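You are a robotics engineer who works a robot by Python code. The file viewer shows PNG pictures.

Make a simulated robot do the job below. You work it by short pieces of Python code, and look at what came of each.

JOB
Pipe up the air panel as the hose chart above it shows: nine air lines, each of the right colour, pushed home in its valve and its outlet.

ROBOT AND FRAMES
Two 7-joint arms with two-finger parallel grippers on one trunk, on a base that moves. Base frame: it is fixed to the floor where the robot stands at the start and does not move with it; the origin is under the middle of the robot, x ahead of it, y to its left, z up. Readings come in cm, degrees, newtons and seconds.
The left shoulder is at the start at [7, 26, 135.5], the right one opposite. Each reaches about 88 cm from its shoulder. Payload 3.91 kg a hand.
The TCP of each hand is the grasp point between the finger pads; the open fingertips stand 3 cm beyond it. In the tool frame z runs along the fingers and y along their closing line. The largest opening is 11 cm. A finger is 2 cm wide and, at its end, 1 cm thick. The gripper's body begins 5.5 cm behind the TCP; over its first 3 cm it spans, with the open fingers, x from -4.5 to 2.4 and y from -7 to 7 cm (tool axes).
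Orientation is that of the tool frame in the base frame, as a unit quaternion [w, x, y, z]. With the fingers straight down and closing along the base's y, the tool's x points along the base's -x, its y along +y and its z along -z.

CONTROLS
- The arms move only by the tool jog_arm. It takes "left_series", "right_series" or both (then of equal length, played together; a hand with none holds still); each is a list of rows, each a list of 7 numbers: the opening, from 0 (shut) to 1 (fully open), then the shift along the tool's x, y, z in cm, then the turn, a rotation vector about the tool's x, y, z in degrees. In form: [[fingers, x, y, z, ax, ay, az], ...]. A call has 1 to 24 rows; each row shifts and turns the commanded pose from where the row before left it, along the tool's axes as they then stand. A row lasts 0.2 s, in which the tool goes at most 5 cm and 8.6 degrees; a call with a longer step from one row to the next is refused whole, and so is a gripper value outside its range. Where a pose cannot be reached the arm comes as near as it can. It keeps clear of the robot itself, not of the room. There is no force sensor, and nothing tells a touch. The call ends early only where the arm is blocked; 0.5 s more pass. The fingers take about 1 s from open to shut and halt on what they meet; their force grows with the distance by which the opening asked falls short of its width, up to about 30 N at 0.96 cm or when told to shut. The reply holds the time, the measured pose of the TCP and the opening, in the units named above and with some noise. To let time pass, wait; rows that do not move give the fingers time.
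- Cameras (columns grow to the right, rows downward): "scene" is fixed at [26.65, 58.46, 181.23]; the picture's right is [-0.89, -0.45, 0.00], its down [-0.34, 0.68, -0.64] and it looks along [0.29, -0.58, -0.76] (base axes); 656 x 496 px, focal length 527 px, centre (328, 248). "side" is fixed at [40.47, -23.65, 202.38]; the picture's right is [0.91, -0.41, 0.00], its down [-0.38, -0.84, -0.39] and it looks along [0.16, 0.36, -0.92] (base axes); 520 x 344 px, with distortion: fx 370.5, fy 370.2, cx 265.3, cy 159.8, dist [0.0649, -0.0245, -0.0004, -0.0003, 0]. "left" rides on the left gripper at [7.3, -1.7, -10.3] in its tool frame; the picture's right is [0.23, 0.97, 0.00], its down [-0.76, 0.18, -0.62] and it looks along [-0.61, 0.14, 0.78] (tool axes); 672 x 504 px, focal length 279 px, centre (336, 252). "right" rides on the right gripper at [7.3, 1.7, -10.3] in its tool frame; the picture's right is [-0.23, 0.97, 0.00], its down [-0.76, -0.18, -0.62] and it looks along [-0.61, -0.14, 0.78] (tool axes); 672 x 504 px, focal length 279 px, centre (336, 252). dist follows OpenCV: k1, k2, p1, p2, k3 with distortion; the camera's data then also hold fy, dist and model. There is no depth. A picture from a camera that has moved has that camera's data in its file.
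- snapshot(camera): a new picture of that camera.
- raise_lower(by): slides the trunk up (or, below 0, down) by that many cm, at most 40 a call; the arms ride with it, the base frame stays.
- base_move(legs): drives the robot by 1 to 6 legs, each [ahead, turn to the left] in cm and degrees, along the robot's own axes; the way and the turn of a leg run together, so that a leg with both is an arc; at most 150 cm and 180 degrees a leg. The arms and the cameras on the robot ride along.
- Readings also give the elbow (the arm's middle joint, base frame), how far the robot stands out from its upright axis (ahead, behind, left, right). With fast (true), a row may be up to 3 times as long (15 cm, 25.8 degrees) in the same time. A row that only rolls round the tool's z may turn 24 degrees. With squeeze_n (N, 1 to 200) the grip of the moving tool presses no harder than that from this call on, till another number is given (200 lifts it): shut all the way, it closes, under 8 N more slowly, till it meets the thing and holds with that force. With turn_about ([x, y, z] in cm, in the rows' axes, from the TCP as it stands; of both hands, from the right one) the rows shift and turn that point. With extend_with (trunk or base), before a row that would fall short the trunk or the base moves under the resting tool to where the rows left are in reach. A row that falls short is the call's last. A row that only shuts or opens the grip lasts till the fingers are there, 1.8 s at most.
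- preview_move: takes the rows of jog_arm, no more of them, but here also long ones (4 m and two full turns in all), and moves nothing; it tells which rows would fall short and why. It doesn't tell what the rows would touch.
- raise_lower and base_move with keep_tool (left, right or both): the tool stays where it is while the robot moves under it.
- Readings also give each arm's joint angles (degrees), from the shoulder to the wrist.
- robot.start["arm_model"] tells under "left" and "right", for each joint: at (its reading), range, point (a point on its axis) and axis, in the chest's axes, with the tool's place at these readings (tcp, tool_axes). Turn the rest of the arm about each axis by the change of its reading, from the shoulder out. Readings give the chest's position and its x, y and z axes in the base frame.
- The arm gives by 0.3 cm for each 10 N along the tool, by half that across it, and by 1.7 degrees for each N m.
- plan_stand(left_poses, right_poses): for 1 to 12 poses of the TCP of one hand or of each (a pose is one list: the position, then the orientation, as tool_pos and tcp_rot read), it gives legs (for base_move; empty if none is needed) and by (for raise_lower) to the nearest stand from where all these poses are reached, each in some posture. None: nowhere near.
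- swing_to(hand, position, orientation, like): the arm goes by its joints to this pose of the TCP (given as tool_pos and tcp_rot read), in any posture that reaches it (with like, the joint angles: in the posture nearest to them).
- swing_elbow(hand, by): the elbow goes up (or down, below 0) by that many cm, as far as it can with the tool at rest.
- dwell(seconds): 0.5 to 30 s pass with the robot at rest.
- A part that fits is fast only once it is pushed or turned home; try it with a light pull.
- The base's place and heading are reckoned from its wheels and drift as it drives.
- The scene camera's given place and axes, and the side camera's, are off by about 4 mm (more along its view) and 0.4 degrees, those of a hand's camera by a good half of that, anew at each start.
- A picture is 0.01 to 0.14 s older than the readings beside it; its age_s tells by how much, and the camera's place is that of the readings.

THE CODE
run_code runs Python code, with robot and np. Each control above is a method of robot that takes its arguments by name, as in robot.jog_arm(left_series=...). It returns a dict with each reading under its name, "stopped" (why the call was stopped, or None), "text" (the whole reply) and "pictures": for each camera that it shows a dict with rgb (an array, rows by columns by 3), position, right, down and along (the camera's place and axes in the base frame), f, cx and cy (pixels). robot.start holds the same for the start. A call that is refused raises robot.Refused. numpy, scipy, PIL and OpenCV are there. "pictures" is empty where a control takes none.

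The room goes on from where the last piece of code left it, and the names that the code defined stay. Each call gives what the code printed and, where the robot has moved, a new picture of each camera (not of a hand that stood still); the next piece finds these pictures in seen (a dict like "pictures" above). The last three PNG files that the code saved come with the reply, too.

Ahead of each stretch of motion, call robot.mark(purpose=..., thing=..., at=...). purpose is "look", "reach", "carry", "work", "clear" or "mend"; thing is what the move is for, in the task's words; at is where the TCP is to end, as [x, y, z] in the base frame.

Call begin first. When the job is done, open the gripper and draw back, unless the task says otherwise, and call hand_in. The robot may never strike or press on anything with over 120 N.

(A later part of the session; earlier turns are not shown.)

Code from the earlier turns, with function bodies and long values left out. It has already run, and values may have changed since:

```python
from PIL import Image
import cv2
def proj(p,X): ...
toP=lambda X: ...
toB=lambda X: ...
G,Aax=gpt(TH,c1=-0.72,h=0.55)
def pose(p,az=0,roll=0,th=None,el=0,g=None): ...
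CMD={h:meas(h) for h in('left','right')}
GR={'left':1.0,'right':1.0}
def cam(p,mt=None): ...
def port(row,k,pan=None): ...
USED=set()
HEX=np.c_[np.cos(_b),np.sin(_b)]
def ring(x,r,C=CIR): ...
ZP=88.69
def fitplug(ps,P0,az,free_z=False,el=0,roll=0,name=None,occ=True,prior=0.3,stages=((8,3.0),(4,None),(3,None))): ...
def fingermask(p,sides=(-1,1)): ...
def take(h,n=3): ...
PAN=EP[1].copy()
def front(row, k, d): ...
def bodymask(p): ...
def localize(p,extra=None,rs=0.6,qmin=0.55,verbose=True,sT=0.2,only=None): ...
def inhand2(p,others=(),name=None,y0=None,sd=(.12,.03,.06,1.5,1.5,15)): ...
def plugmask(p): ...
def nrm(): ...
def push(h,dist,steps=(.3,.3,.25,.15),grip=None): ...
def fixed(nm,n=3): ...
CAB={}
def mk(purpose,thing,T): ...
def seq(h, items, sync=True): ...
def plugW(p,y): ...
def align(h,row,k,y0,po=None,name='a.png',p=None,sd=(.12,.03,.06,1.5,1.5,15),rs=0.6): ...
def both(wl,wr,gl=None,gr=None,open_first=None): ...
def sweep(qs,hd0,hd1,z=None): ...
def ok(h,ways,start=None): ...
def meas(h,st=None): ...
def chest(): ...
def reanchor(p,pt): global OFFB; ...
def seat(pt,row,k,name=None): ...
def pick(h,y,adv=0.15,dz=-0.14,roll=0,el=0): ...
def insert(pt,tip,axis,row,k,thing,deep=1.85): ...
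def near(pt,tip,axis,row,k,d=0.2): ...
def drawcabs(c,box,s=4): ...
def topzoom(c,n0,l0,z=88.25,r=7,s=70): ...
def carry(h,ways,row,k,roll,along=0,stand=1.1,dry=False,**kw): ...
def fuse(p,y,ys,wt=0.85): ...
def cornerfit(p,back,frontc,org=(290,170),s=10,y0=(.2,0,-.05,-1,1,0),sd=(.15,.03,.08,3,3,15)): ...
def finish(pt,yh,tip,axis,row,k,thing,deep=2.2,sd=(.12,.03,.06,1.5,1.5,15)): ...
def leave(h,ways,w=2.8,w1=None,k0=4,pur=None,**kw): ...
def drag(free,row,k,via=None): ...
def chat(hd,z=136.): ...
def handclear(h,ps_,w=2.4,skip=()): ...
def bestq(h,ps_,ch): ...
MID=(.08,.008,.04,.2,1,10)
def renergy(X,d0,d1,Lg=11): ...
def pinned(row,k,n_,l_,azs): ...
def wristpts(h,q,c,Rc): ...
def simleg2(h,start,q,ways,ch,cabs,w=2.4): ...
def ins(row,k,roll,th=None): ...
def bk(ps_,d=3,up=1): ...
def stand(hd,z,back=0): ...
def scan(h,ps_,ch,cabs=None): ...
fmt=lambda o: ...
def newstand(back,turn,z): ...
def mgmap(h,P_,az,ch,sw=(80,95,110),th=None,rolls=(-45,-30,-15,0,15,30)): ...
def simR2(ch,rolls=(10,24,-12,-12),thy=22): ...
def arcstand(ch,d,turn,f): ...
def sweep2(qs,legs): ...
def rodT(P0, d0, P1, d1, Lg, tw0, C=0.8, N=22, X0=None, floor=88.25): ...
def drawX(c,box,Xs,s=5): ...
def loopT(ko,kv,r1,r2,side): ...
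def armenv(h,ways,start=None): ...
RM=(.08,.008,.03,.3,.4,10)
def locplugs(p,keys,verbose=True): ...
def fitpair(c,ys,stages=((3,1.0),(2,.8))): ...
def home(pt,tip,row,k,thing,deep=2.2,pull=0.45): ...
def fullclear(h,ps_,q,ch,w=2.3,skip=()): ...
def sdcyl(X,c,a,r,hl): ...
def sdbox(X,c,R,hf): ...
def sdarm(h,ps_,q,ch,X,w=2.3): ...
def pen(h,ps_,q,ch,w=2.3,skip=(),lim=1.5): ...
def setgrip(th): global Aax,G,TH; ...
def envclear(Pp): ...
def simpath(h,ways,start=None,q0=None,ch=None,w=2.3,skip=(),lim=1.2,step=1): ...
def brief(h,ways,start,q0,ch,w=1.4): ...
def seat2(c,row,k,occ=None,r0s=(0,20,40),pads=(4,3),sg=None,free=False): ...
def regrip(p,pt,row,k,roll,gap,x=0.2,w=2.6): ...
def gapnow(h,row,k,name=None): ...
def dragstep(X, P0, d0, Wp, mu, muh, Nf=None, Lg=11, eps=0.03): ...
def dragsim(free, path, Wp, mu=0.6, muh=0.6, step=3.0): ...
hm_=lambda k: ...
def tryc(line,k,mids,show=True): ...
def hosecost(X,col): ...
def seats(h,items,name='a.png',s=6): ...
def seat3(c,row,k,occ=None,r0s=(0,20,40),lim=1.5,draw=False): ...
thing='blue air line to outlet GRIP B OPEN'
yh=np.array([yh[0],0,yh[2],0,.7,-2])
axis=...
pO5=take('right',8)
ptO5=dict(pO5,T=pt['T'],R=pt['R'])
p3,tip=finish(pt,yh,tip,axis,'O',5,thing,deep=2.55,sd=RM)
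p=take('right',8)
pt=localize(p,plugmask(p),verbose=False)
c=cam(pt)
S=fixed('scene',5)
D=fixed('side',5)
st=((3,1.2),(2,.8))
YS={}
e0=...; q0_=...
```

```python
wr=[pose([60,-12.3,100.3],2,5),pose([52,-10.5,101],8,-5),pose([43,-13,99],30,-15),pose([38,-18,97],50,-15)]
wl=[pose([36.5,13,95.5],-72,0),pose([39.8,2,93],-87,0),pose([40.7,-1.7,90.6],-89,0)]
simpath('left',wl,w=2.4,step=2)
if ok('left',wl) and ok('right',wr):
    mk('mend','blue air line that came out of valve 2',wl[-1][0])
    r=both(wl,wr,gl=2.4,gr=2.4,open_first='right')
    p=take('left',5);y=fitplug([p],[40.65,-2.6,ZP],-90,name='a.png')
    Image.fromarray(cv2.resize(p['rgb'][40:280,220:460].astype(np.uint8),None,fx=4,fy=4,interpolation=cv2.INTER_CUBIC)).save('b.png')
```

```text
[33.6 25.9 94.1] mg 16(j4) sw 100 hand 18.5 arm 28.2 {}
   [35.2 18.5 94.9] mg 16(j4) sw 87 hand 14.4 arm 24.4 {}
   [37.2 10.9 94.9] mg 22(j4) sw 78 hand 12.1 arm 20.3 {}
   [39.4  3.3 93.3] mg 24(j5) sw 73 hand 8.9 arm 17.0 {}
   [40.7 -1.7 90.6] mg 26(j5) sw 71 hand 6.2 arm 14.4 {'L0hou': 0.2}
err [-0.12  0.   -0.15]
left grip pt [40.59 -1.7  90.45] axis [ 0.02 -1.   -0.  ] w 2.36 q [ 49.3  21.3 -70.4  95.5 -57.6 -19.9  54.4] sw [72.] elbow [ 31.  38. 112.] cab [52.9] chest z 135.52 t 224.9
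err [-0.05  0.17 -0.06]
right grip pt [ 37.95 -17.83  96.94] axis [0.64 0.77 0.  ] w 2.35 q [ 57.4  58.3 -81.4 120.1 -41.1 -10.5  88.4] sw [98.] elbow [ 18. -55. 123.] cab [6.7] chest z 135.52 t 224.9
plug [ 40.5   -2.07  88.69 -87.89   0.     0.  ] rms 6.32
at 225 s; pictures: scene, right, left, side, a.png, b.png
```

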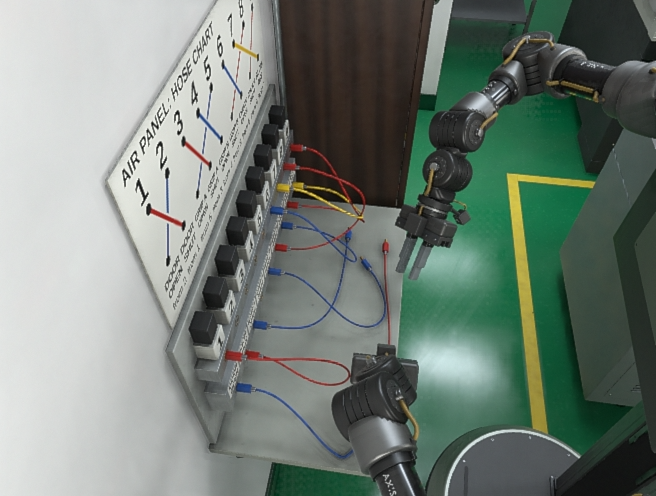

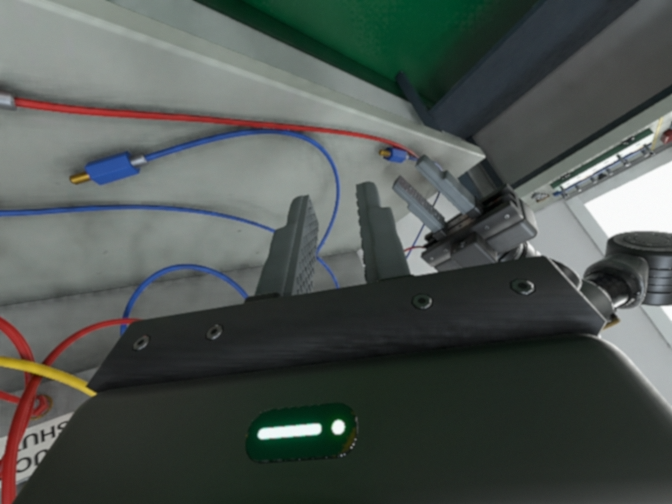

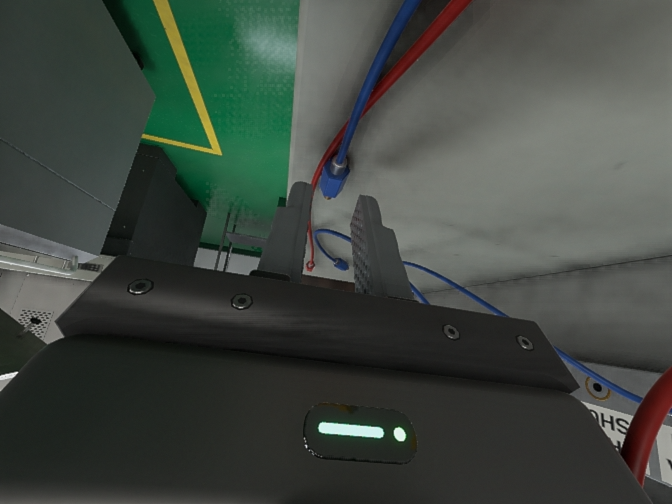

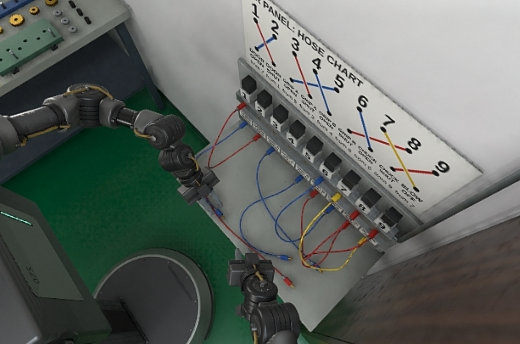

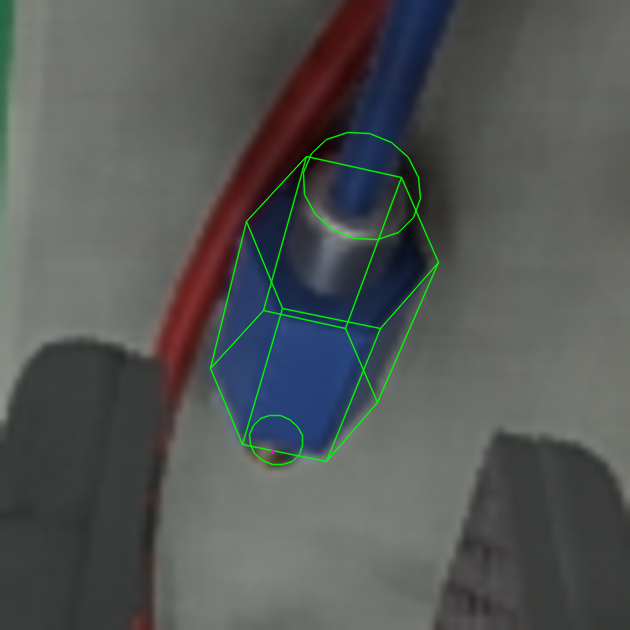

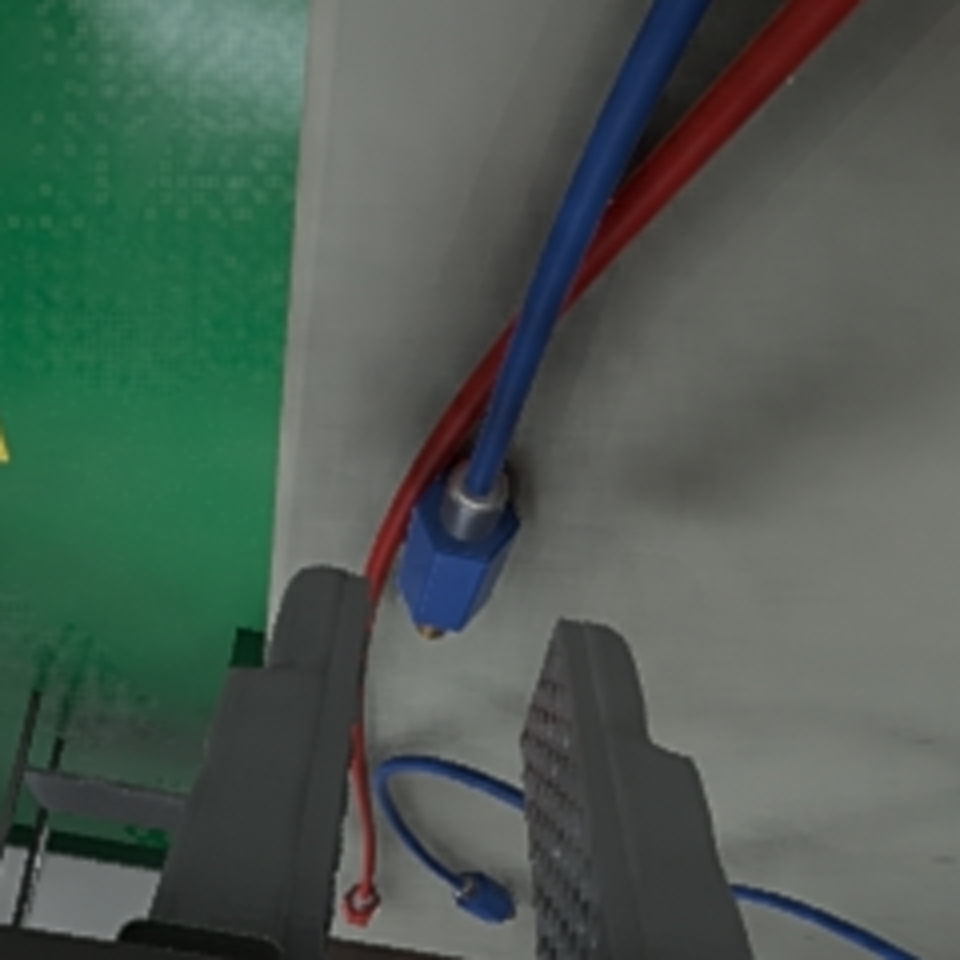

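```python
yf=fuse(p,y,[40.63,-2.55,ZP]);print(yf)
a1=pose([yf[0]+0.2,yf[1]-0.15,yf[2]+0.42],-88.5,0);a2=pose([yf[0]+2.2,yf[1]-0.05,yf[2]+0.42],-83,0)
mk('mend','blue air line that came out of valve 2',a2[0])
seq('left',[(a1,2.4,2),(None,2.4,1),(a2,2.4,3)])
p=take('left',5);y=fitplug([p],[42.2,-2.1,ZP],-82,name='a.png')
Image.fromarray(cv2.resize(p['rgb'][40:280,220:460].astype(np.uint8),None,fx=4,fy=4,interpolation=cv2.INTER_CUBIC)).save('b.png')
pr=take('right',5);Image.fromarray(cv2.resize(pr['rgb'][110:220,350:480].astype(np.uint8),None,fx=7,fy=7,interpolation=cv2.INTER_CUBIC)).save('c.png')
```

```text
fused [ 40.55  -2.48  88.46 -87.89   0.     0.  ]
[ 40.55  -2.48  88.46 -87.89   0.     0.  ]
err [-0.03 -0.02  0.1 ] deg [-0.    0.48 -0.02]
left grip pt [42.69 -2.55 88.98] axis [ 0.12 -0.99 -0.  ] w 2.35 q [ 48.   19.3 -69.9  90.7 -54.3 -21.9  54.7] sw [70.] elbow [ 31.  37. 112.] cab [51.7] chest z 135.41 t 226.4
plug [ 42.21  -1.91  88.69 -75.18   0.     0.  ] rms 2.88
at 227 s; pictures: scene, left, side, a.png, b.png, c.png
```

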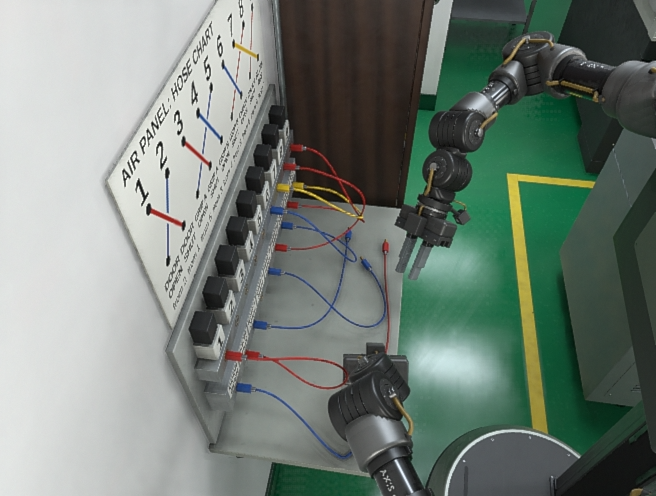

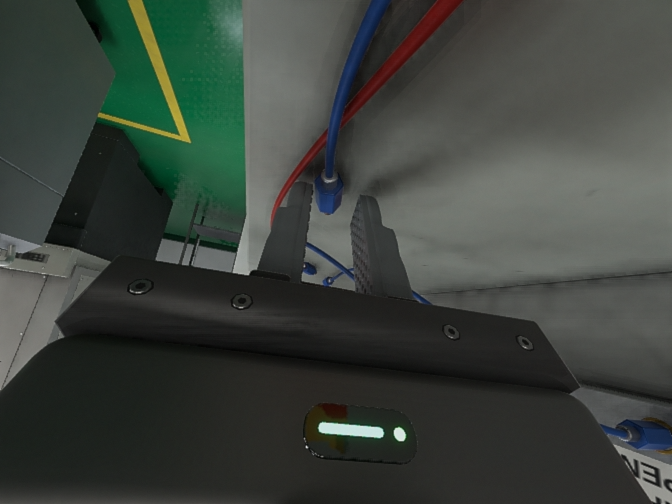

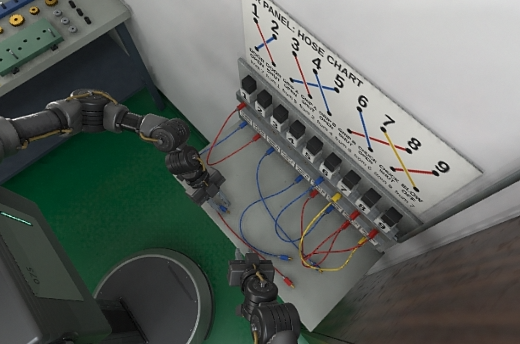

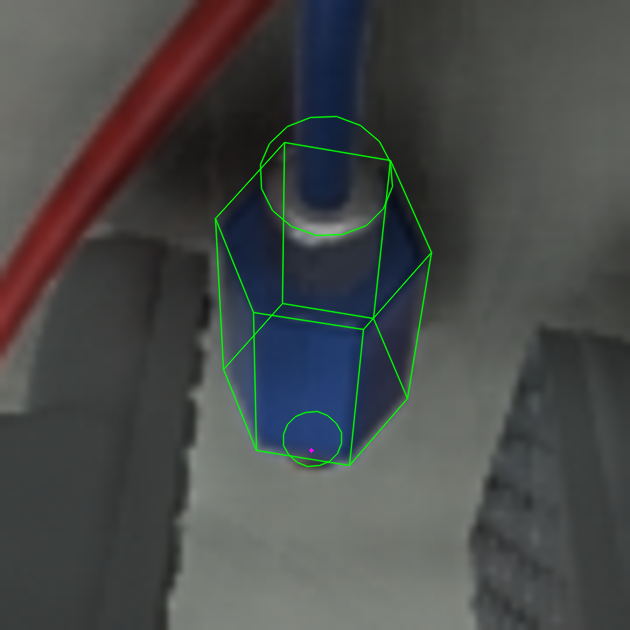

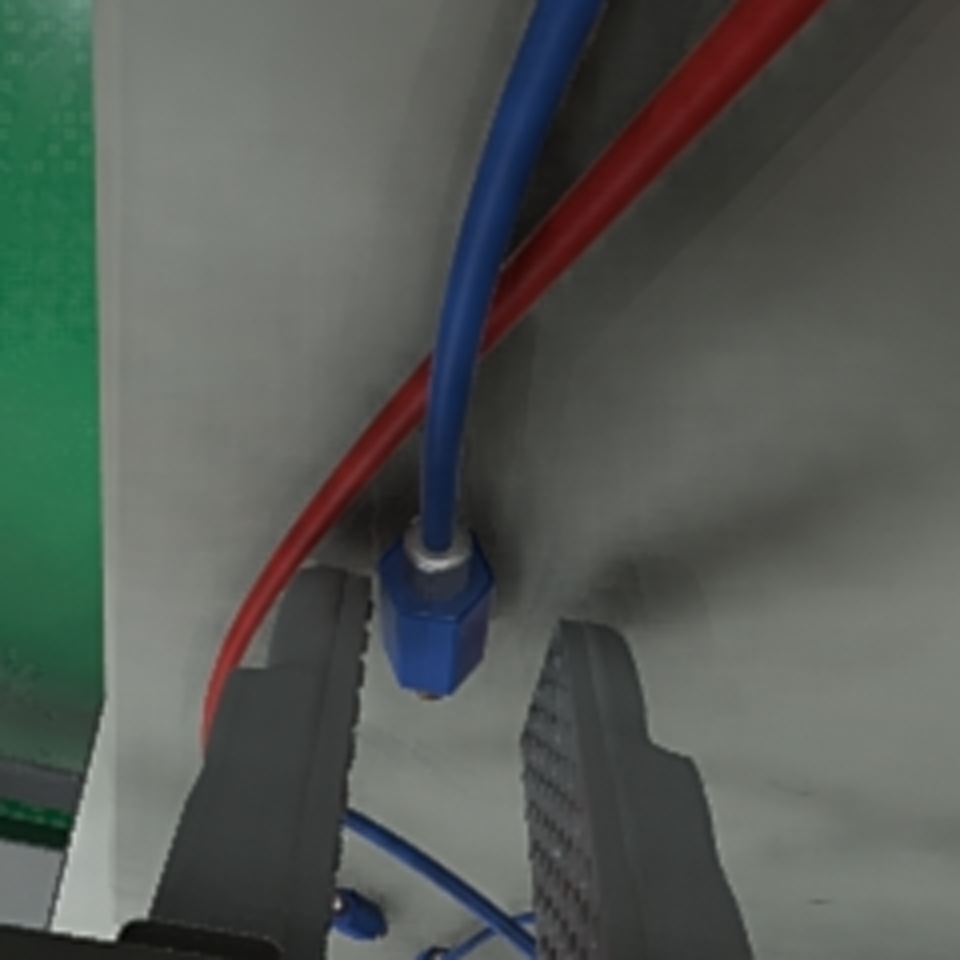

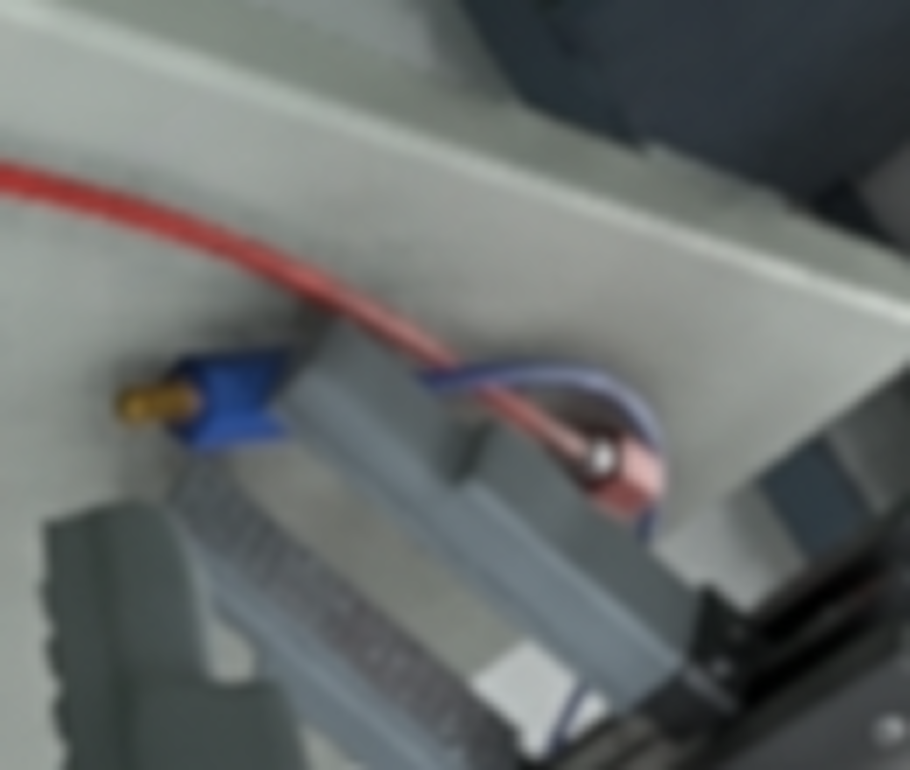

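```python
y=fitplug([p],[42.35,-2.4,88.46],-76)
y_=fitplug([p],[42.35,-2.4,88.46],-76,free_z=True)
GR['left']=2.0/11
yh=pick('left',y,adv=-0.12,dz=-0.03)
Image.fromarray(cv2.resize(take('left')['rgb'][40:280,220:460].astype(np.uint8),None,fx=4,fy=4,interpolation=cv2.INTER_CUBIC)).save('b.png')
```

```text
plug [ 42.32  -2.41  88.46 -75.15   0.     0.  ] rms 2.6
plug [ 42.39  -2.75  88.3  -75.05   1.3   -2.08] rms 2.52
err [-0.03 -0.03  0.33] deg [-0.4  -0.02  0.35]
left grip pt [42.27 -2.33 88.78] axis [ 0.26 -0.96  0.01] w 1.35 q [ 44.6  20.4 -69.   95.4 -50.9 -29.8  59.9] sw [67.] elbow [ 29.  38. 110.] cab [51.8] chest z 135.43 t 227.9
  in hand [-0.11 -0.02 -0.17 -0.66 -0.58  2.32] rms 2.36 tip(grip fr) [ 2.5  -0.06 -0.19] tip(panel) [42.87 -4.76 88.6 ]
at 228 s; pictures: scene, left, side, a.png, b.png
```

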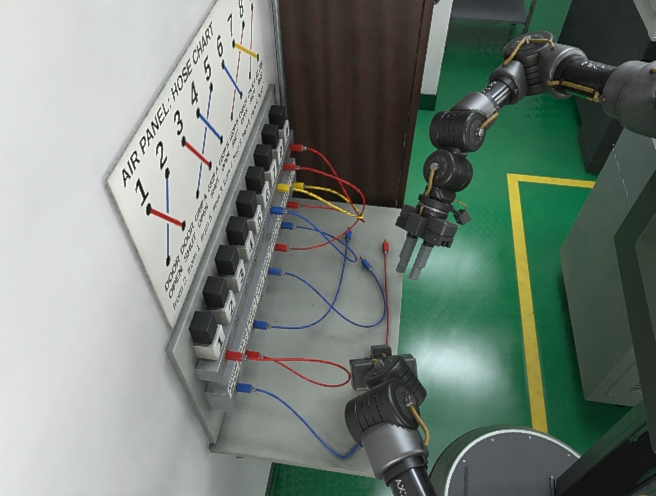

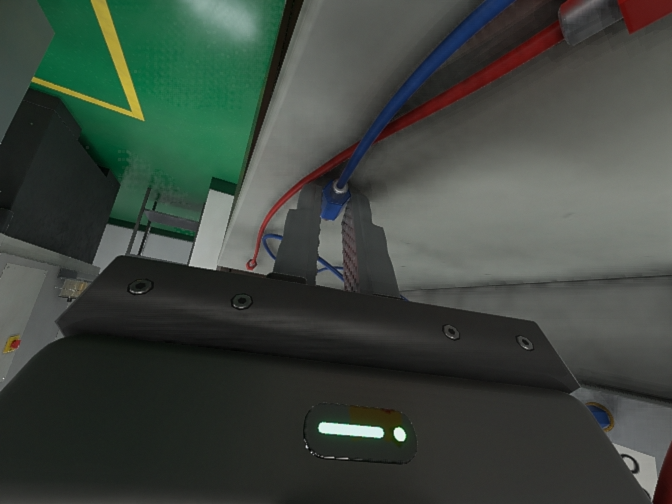

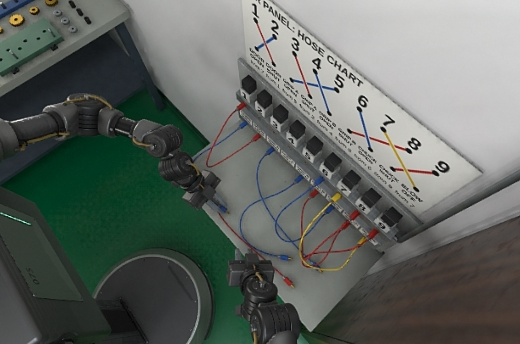

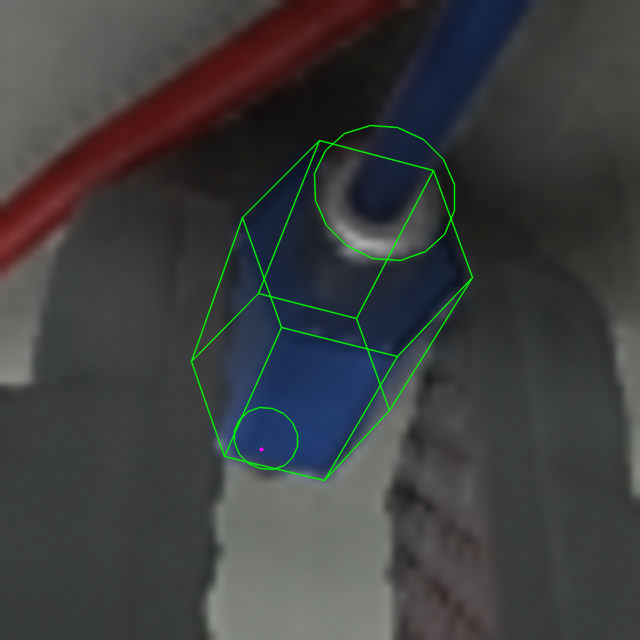

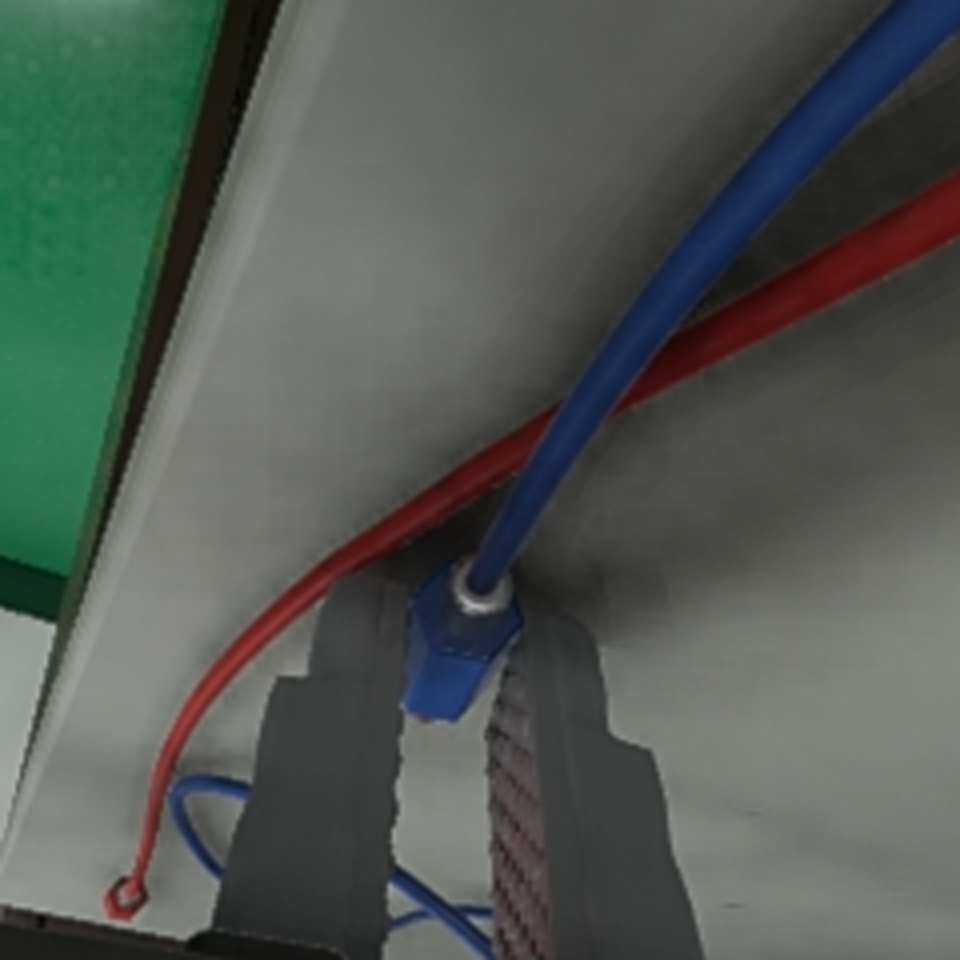

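```python
T,R=meas('left');ax_=R@Aax;ax_[2]=0
a=(T-0.28*ax_+np.array([0,0,-0.33]),CMD['left'][1])
seq('left',[(None,1.8,1),(a,1.8,1),(None,1.8,1),(None,0,1)])
p=take('left',4);yh,tip,axis=inhand2(p,name='a.png',sd=(.15,.03,.08,3,3,15))
```

```text
err [ 0.05 -0.22  0.33] deg [-0.4   0.12 -0.51]
left grip pt [42.21 -2.29 88.77] axis [ 0.25 -0.97  0.01] w 1.35 q [ 44.6  20.6 -69.   95.2 -50.9 -29.   59.1] sw [67.] elbow [ 30.  38. 110.] cab [51.8] chest z 135.56 t 229.7
  in hand [-0.02 -0.03 -0.13 -1.24 -0.87  3.01] rms 2.23 tip(grip fr) [ 2.59 -0.09 -0.17] tip(panel) [42.76 -4.82 88.62]
at 230 s; pictures: scene, side, a.png
```

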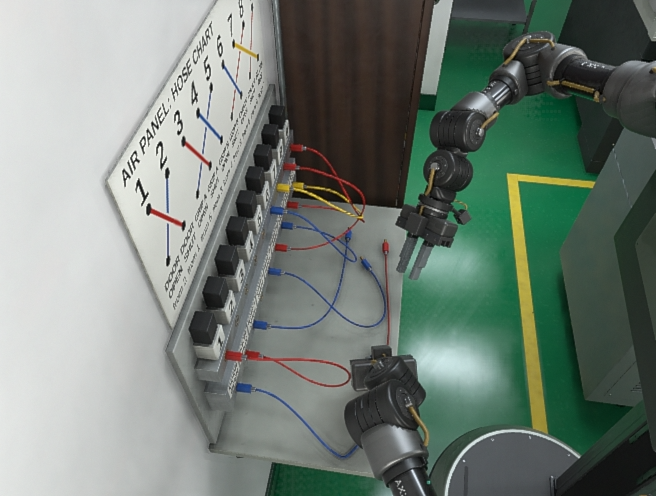

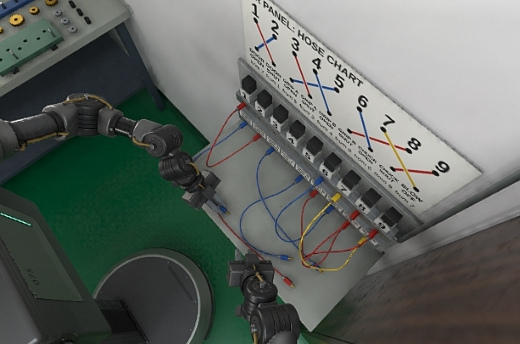

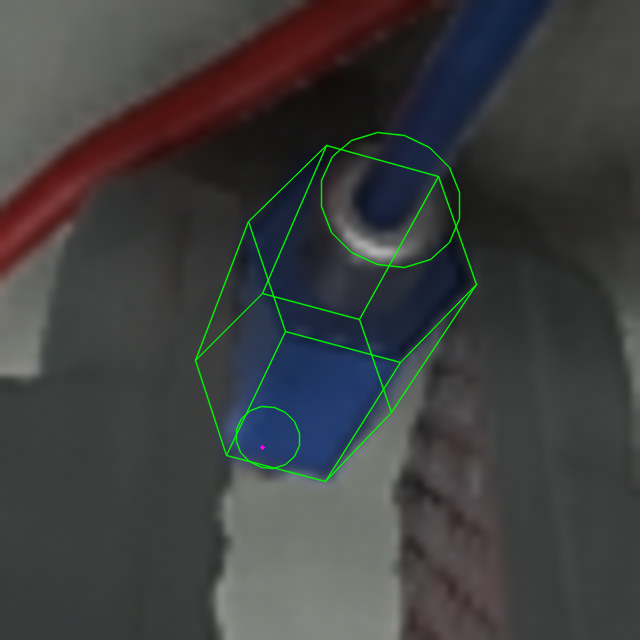

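```python
for k in ('yl','YL','y5','y6','y7','y8','y4','y3','y2','yh2','yz','yc'):
    print(k,globals().get(k))
pr=take('right',10);c=cam(pr);p=take('left',6);cl=cam(p)
C,Rp=plugW(p,yh)
u=proj(c,C).round().astype(int);s=14;x0,y0=u[0]-22,u[1]-25
im=cv2.resize(pr['rgb'][y0:y0+55,x0:x0+65].astype(np.float32),None,fx=s,fy=s,interpolation=cv2.INTER_CUBIC);im=(np.clip(im/255,0,1)**.7*255).astype(np.uint8);im2=im.copy()
def ln(X,col):
    U_=((proj(c,X)-[x0,y0]+.5)*s).round().astype(np.int32);cv2.polylines(im2,[U_],True,col,1)
w=p['w']/2
for sg in (1,-1):
    for yy in (w,w+.9): ln(p['T']+np.array([(1,sg*yy,3),(-1,sg*yy,3),(-1,sg*yy,0),(1,sg*yy,0)])@p['R'].T,(255,255,0))
ln(C+ring(1.215,.74,HEX)@Rp.T,(0,255,0));ln(C+ring(-1.215,.74,HEX)@Rp.T,(0,255,0))
Image.fromarray(np.hstack([im,im2])).save('b.png')
im=cv2.resize(p['rgb'][140:240,280:400].astype(np.float32),None,fx=9,fy=9,interpolation=cv2.INTER_CUBIC);Image.fromarray((np.clip(im/255,0,1)**.5*255).astype(np.uint8)).save('c.png')
```

```text
yl [55.06 -4.07 88.69 84.36  0.    0.  ]
YL [55.06 -4.07 88.69 84.36  0.    0.  ]
y5 [ 49.48 -30.67  88.35 -88.52   1.22  -2.76]
y6 [45.78 -1.14 88.69 92.21  0.    0.  ]
y7 [ 42.51 -31.98  88.4  -88.86   0.64  -0.93]
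y8 [40.    3.66 88.69 86.59  0.    0.  ]
y4 [51.34  5.67 88.69 96.52  0.    0.  ]
y3 [53.23  4.03 88.69 86.19  0.    0.  ]
y2 [ 0.14  0.    0.06 -0.44  0.9  -4.72]
yh2 [ 0.01  0.   -0.09  1.09  2.34  5.65]
yz [ 55.06 -39.63  88.46 -83.34   0.     0.  ]
yc [ 0.23  0.01 -0.08 -0.22  0.14 -0.46]
at 230 s; pictures: b.png, c.png
```

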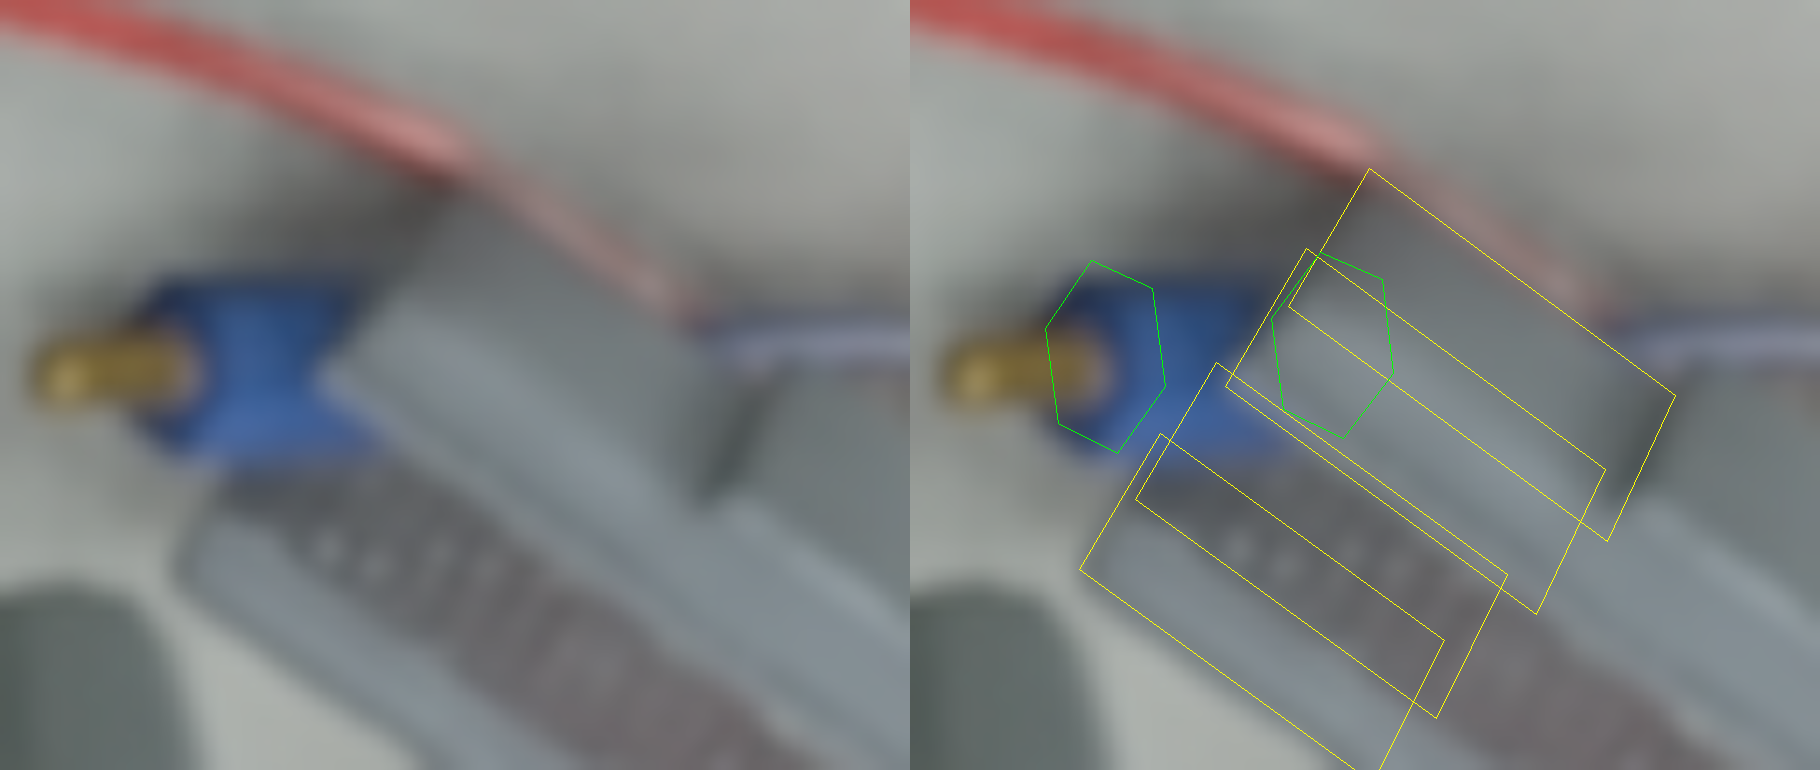

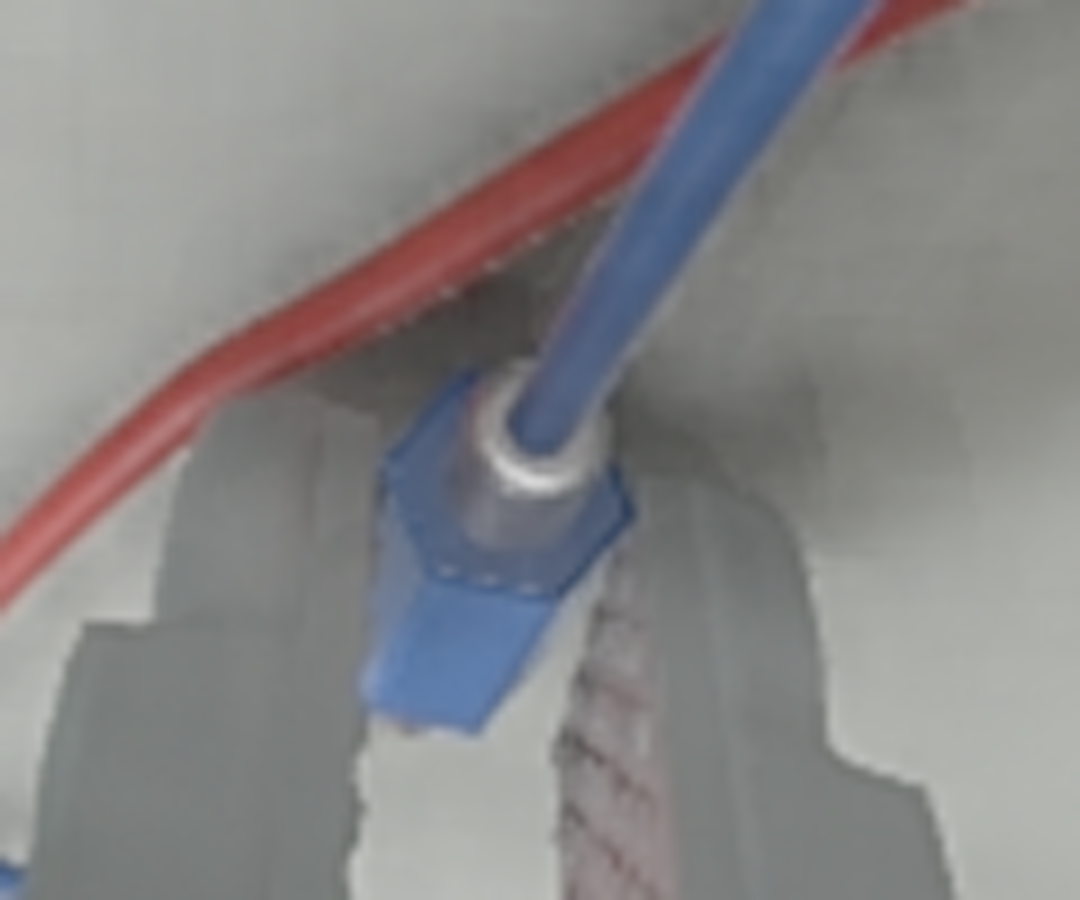

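```python
ways=[pose([41,-2,93],-74,3),pose([39.5,0.5,103],-58,20),pose([44,3,111],-32,34),pose([52,4.7,111.5],-8,40)]
simpath('left',ways+ins('V',2,40),w=1.4,step=1,lim=2);
```

```text
[41.6 -2.1 91. ] mg 28(j5) sw 67 hand 6.6 arm 14.6 {'L0hou': 1.1}
   [40.7 -1.5 94.8] mg 21(j5) sw 67 hand 10.4 arm 18.2 {'L0hou': 1.7}
   [40.2 -0.7 98. ] mg 17(j5) sw 68 hand 13.7 arm 19.4 {}
   [ 39.9   0.  101.1] mg 15(j5) sw 68 hand 16.6 arm 20.5 {}
   [ 40.2   0.8 103.8] mg 13(j5) sw 68 hand 18.7 arm 21.6 {}
   [ 41.2   1.4 106. ] mg 13(j5) sw 68 hand 19.6 arm 22.5 {}
   [ 42.3   2.1 108. ] mg 13(j5) sw 68 hand 19.2 arm 23.2 {}
   [ 43.6   2.7 109.8] mg 13(j5) sw 68 hand 18.8 arm 23.4 {}
   [ 45.4   3.3 110.9] mg 13(j5) sw 67 hand 18.1 arm 23.3 {}
   [ 47.7   3.8 111.2] mg 14(j5) sw 66 hand 17.0 arm 22.7 {}
   [ 50.1   4.3 111.4] mg 15(j5) sw 65 hand 15.7 arm 22.0 {}
   [ 53.3   4.8 111.1] mg 17(j5) sw 64 hand 13.5 arm 20.3 {}
   [ 57.6   5.  110.2] mg 22(j5) sw 61 hand 10.0 arm 17.0 {}
   [ 61.8   5.1 109.9] mg 26(j5) sw 60 hand 6.0 arm 12.9 {}
   [ 63.6   5.1 109.9] mg 28(j5) sw 60 hand 4.2 arm 11.2 {'L0hou': 2.0}
at 230 s; pictures: none, as the robot has not moved
```

```python
thing='blue air line back into valve 2'
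mk('mend',thing,pose(front('V',2,1.1),PAN[3],40)[0])
r=carry('left',ways,'V',2,40,along=-0.05)
yh=np.array([-0.05,0,-0.14,-0.2,0,2])
if r: pt,y2,tip,axis=align('left','V',2,yh,sd=MID)
```

```text
err [-0.04  0.06 -0.48]
left grip pt [ 61.07   5.17 109.45] axis [1.   0.01 0.01] w 1.35 q [ 56.2  24.4 -50.6  99.6 -56.4 -43.3 140.2] sw [63.] elbow [ 34.  40. 118.] cab [57.2] chest z 135.6 t 233.6
  in hand [ 0.06 -0.01 -0.14 -0.16 -0.5   3.69] rms 2.36 tip(grip fr) [ 2.67 -0.01 -0.16] tip(panel) [ 63.63   5.07 109.42]
  target port [-0.  0.] q0.88 v0.19
  left ['O4', 'V3', 'V4', 'V5', 'V2'] dT [-0.1  -0.01  0.06] sd [0.05 0.02 0.02] dR [-0.03  0.06  0.05] px 0.09
  tip - port [-1.12 -0.04 -0.53] axis [57.3  0.1  0.2]
at 234 s; pictures: scene, left, side, a.png
```

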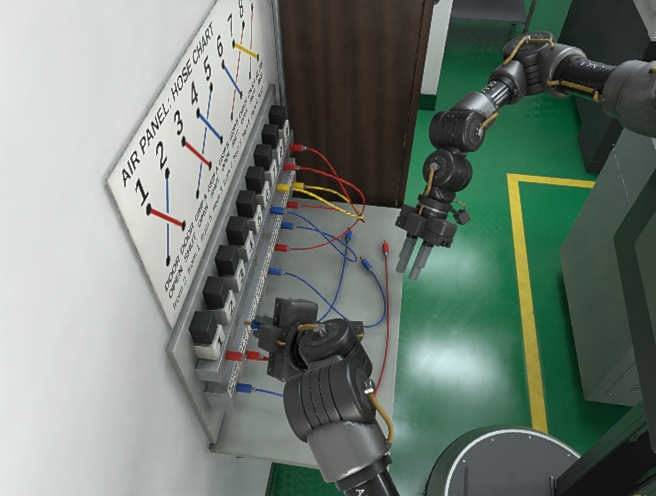

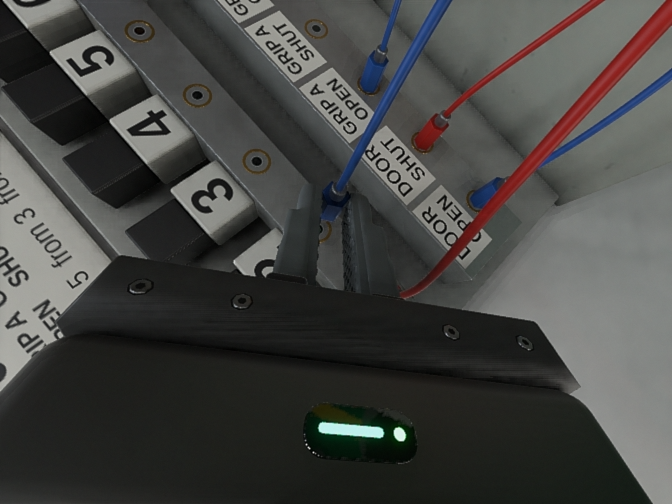

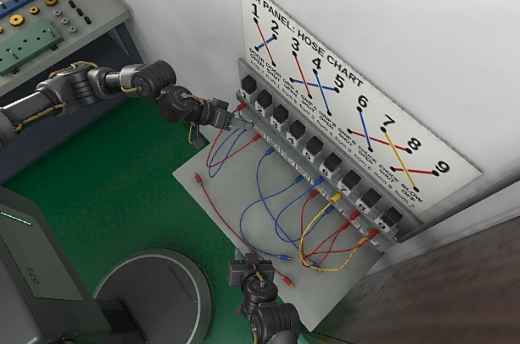

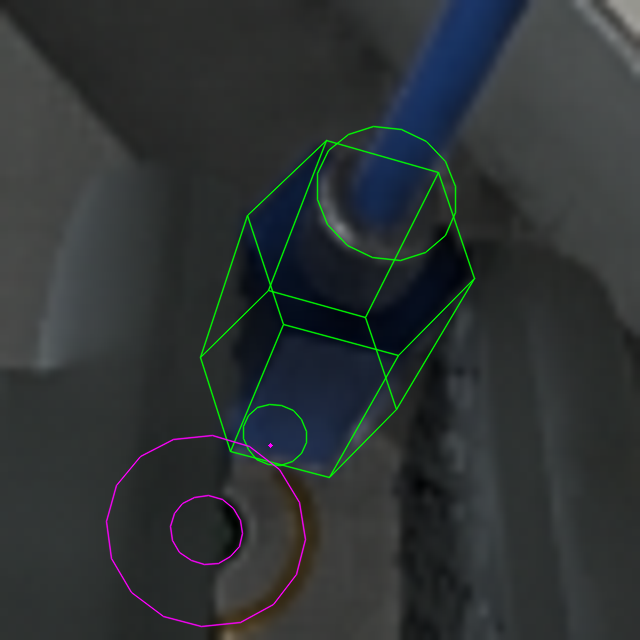

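```python
pV2=take('left',8);c=cam(dict(pV2,T=pt['T'],R=pt['R']))
redm=((pV2['rgb'][...,0].astype(float)-pV2['rgb'][...,2])>45).astype(np.uint8)
for row,k in (('O',1),('O',2),('O',3)):
    oc=bodymask(pV2)|(cv2.dilate(redm,np.ones((5,5),np.uint8))*(np.arange(672)[None]>480) if k==1 else 0)
    print(row,k,np.round(seat2(c,row,k,oc)[:2],2),seat3(c,row,k,oc)[:2])
yh=np.array([0.02,0,-0.14,-0.3,-0.3,3])
p3,tip=finish(pt,yh,tip,axis,'V',2,thing,deep=2.45,sd=MID)
```

```text
O 1 [0.12 4.29] (array([ 0.21, 21.39, -0.05,  0.08]), np.float64(4.8152984277015145))
O 2 [0.04 7.16] (array([ 0.02, 30.64,  0.04, -0.02]), np.float64(4.071745122516947))
O 3 [0.02 3.44] (array([ 0.08, 16.88,  0.03,  0.06]), np.float64(2.6272892424872754))
err [-0.04 -0.09 -0.02] deg [-0.03 -0.05  0.03]
left grip pt [ 61.9    5.11 109.97] axis [1.   0.01 0.01] w 1.35 q [ 57.2  23.7 -50.4  98.  -56.7 -43.1 140.1] sw [63.] elbow [ 34.  40. 118.] cab [56.9] chest z 135.6 t 234.4
  in hand [ 0.11 -0.01 -0.15 -0.29 -0.62  3.87] rms 2.39 tip(grip fr) [ 2.71 -0.02 -0.17] tip(panel) [ 64.56   4.99 109.86]
  target port [-0.01  0.02] q0.90 v0.20
  left ['O4', 'V3', 'V4', 'V5', 'V2'] dT [-0.08 -0.04 -0.01] sd [0.05 0.02 0.02] dR [-0.01  0.03  0.14] px 0.16
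  tip - port [-0.21 -0.12 -0.09] axis [57.3   0.37  0.12]
err [0.08 0.03 0.1 ] deg [ 0.1  -0.19 -0.08]
left grip pt [ 62.03   5.26 110.16] axis [1.   0.02 0.01] w 1.35 q [ 57.3  23.8 -50.3  97.9 -56.8 -42.9 140.1] sw [63.] elbow [ 35.  40. 118.] cab [57.] chest z 135.6 t 235.0
  in hand [ 0.1  -0.01 -0.15 -0.31 -0.58  3.62] rms 2.23 tip(grip fr) [ 2.7  -0.02 -0.18] tip(panel) [ 64.61   5.11 109.99]
  target port [0.   0.01] q0.87 v0.16
  left ['O4', 'V3', 'V4', 'V5', 'V2'] dT [-0.12 -0.07 -0.07] sd [0.05 0.02 0.02] dR [-0.08  0.08  0.09] px 0.12
  tip - port [-0.14 -0.    0.05] axis [57.3   0.39  0.2 ]
err [-1.12 -0.14 -0.06] deg [ 0.15  0.96 -0.62]
left grip pt [ 63.45   5.13 110.03] axis [ 1.    0.01 -0.01] w 1.35 q [ 58.6  22.7 -50.   92.5 -56.3 -39.8 136.9] sw [62.] elbow [ 35.  39. 119.] cab [57.] chest z 135.59 t 236.3
  ports ['V3', 'V4'] tip - port (as gripped) [ 1.4  -0.1  -0.06]
err [ 0.25 -0.14 -0.11] deg [-0.36  0.29  0.58]
left grip pt [ 63.29   5.14 110.01] axis [1.   0.03 0.  ] w 1.35 q [ 57.6  23.1 -49.8  95.3 -55.6 -42.2 137.9] sw [62.] elbow [ 35.  40. 118.] cab [56.8] chest z 135.55 t 237.1
  ports ['V3', 'V4'] tip - port (as gripped) [ 1.25 -0.04 -0.04]
  under the pull the hand moved -0.21 (camera) -0.21 (reading) LOOSE
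  in hand [ 0.12 -0.03 -0.15 -0.09 -0.16  1.84] rms 2.42 tip(grip fr) [ 2.72 -0.03 -0.15] tip(panel) [ 66.02   5.09 109.92]
at 237 s; pictures: scene, left, side, b.png, a.png
```

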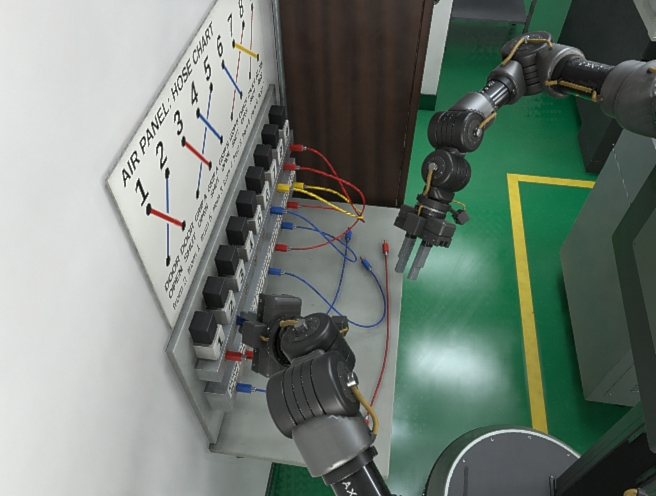

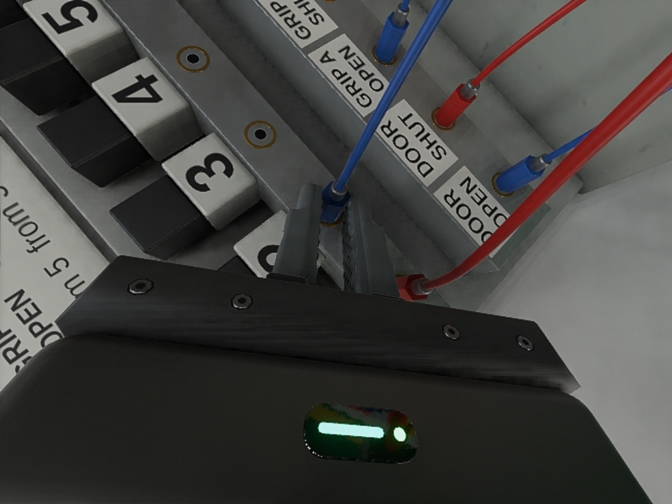

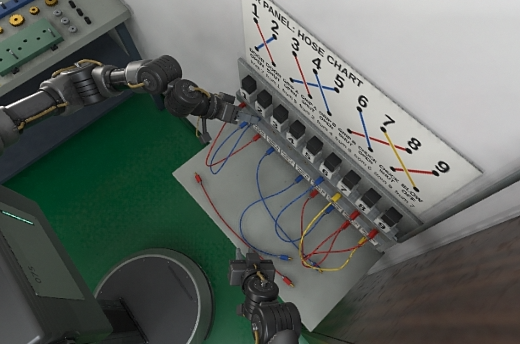

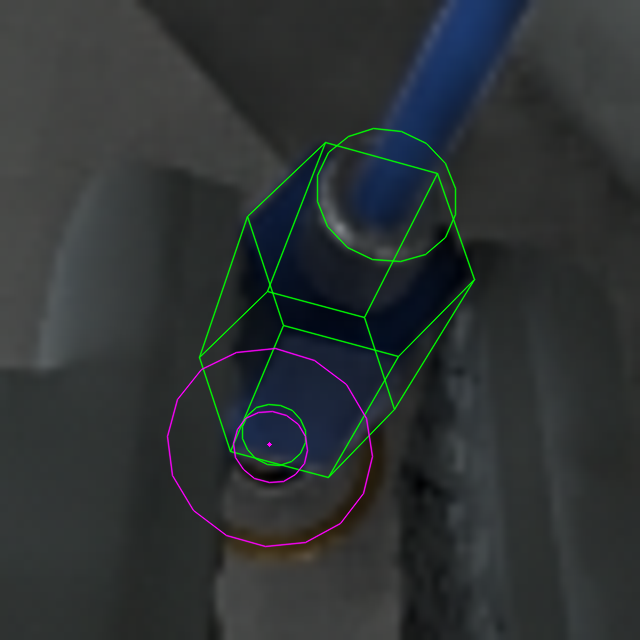

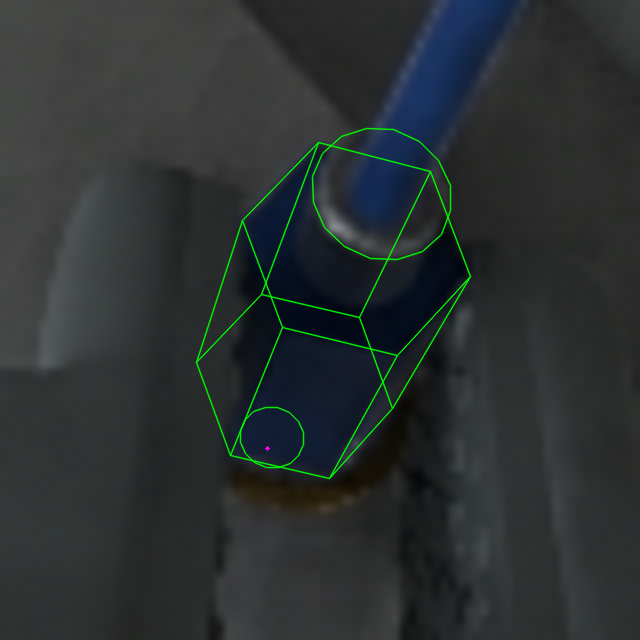

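```python
pA=take('left',6);ptA=localize(pA,plugmask(pA),verbose=False);fm=fingermask(dict(pA,w=pA['w']+.02),sides=(-1,))
print('before',toP(ptA['T']+ptA['R']@tip)-port('V',2),seat2(cam(ptA),'V',2,fm)[:2],seat3(cam(ptA),'V',2,fm)[:2])
push('left',-0.3,steps=(.6,.4))
p=take('left',6);pt=localize(p,plugmask(p),verbose=False)
print('after',toP(pt['T']+pt['R']@tip)-port('V',2),seat2(cam(pt),'V',2,fm)[:2],seat3(cam(pt),'V',2,fm)[:2])
ims=[]
for pp in (pA,p):
    im=cv2.resize(pp['rgb'][170:250,290:380].astype(np.float32),None,fx=8,fy=8,interpolation=cv2.INTER_CUBIC);ims.append((np.clip(im/255,0,1)**.5*255).astype(np.uint8))
Image.fromarray(np.hstack(ims)).save('c.png')
c=cam(pt)
for row,k in (('O',1),('O',2),('O',3)): print(row,k,np.round(seat2(c,row,k,bodymask(p))[:2],2),seat3(c,row,k,bodymask(p))[:2])
```

```text
before [ 1.25 -0.04 -0.04] (np.float64(0.29899170220198523), np.float64(5.664453493637199)) (array([  0.2 , -37.59,  -0.08,   0.01]), np.float64(2.344426089169676))
err [ 0.45  0.05 -0.19] deg [-0.36  0.19  0.61]
left grip pt [ 63.2    5.33 109.94] axis [1.   0.03 0.01] w 1.35 q [ 57.4  23.1 -49.8  95.8 -55.7 -42.6 138.2] sw [62.] elbow [ 35.  39. 118.] cab [56.9] chest z 135.52 t 237.8
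after [ 1.05 -0.02 -0.01] (np.float64(0.42451913165643457), np.float64(4.679178034791109)) (array([  0.46, -36.97,  -0.05,   0.06]), np.float64(2.019536194433259))
O 1 [ 0.13 10.13] (array([ 0.15, 21.22, -0.1 ,  0.04]), np.float64(3.6349788808459973))
O 2 [0.01 6.69] (array([ 0.01, 29.35,  0.01, -0.02]), np.float64(4.516448248187691))
O 3 [0.02 3.64] (array([ 0.04, 15.55, -0.01,  0.03]), np.float64(2.806740997128432))
at 238 s; pictures: scene, side, c.png
```

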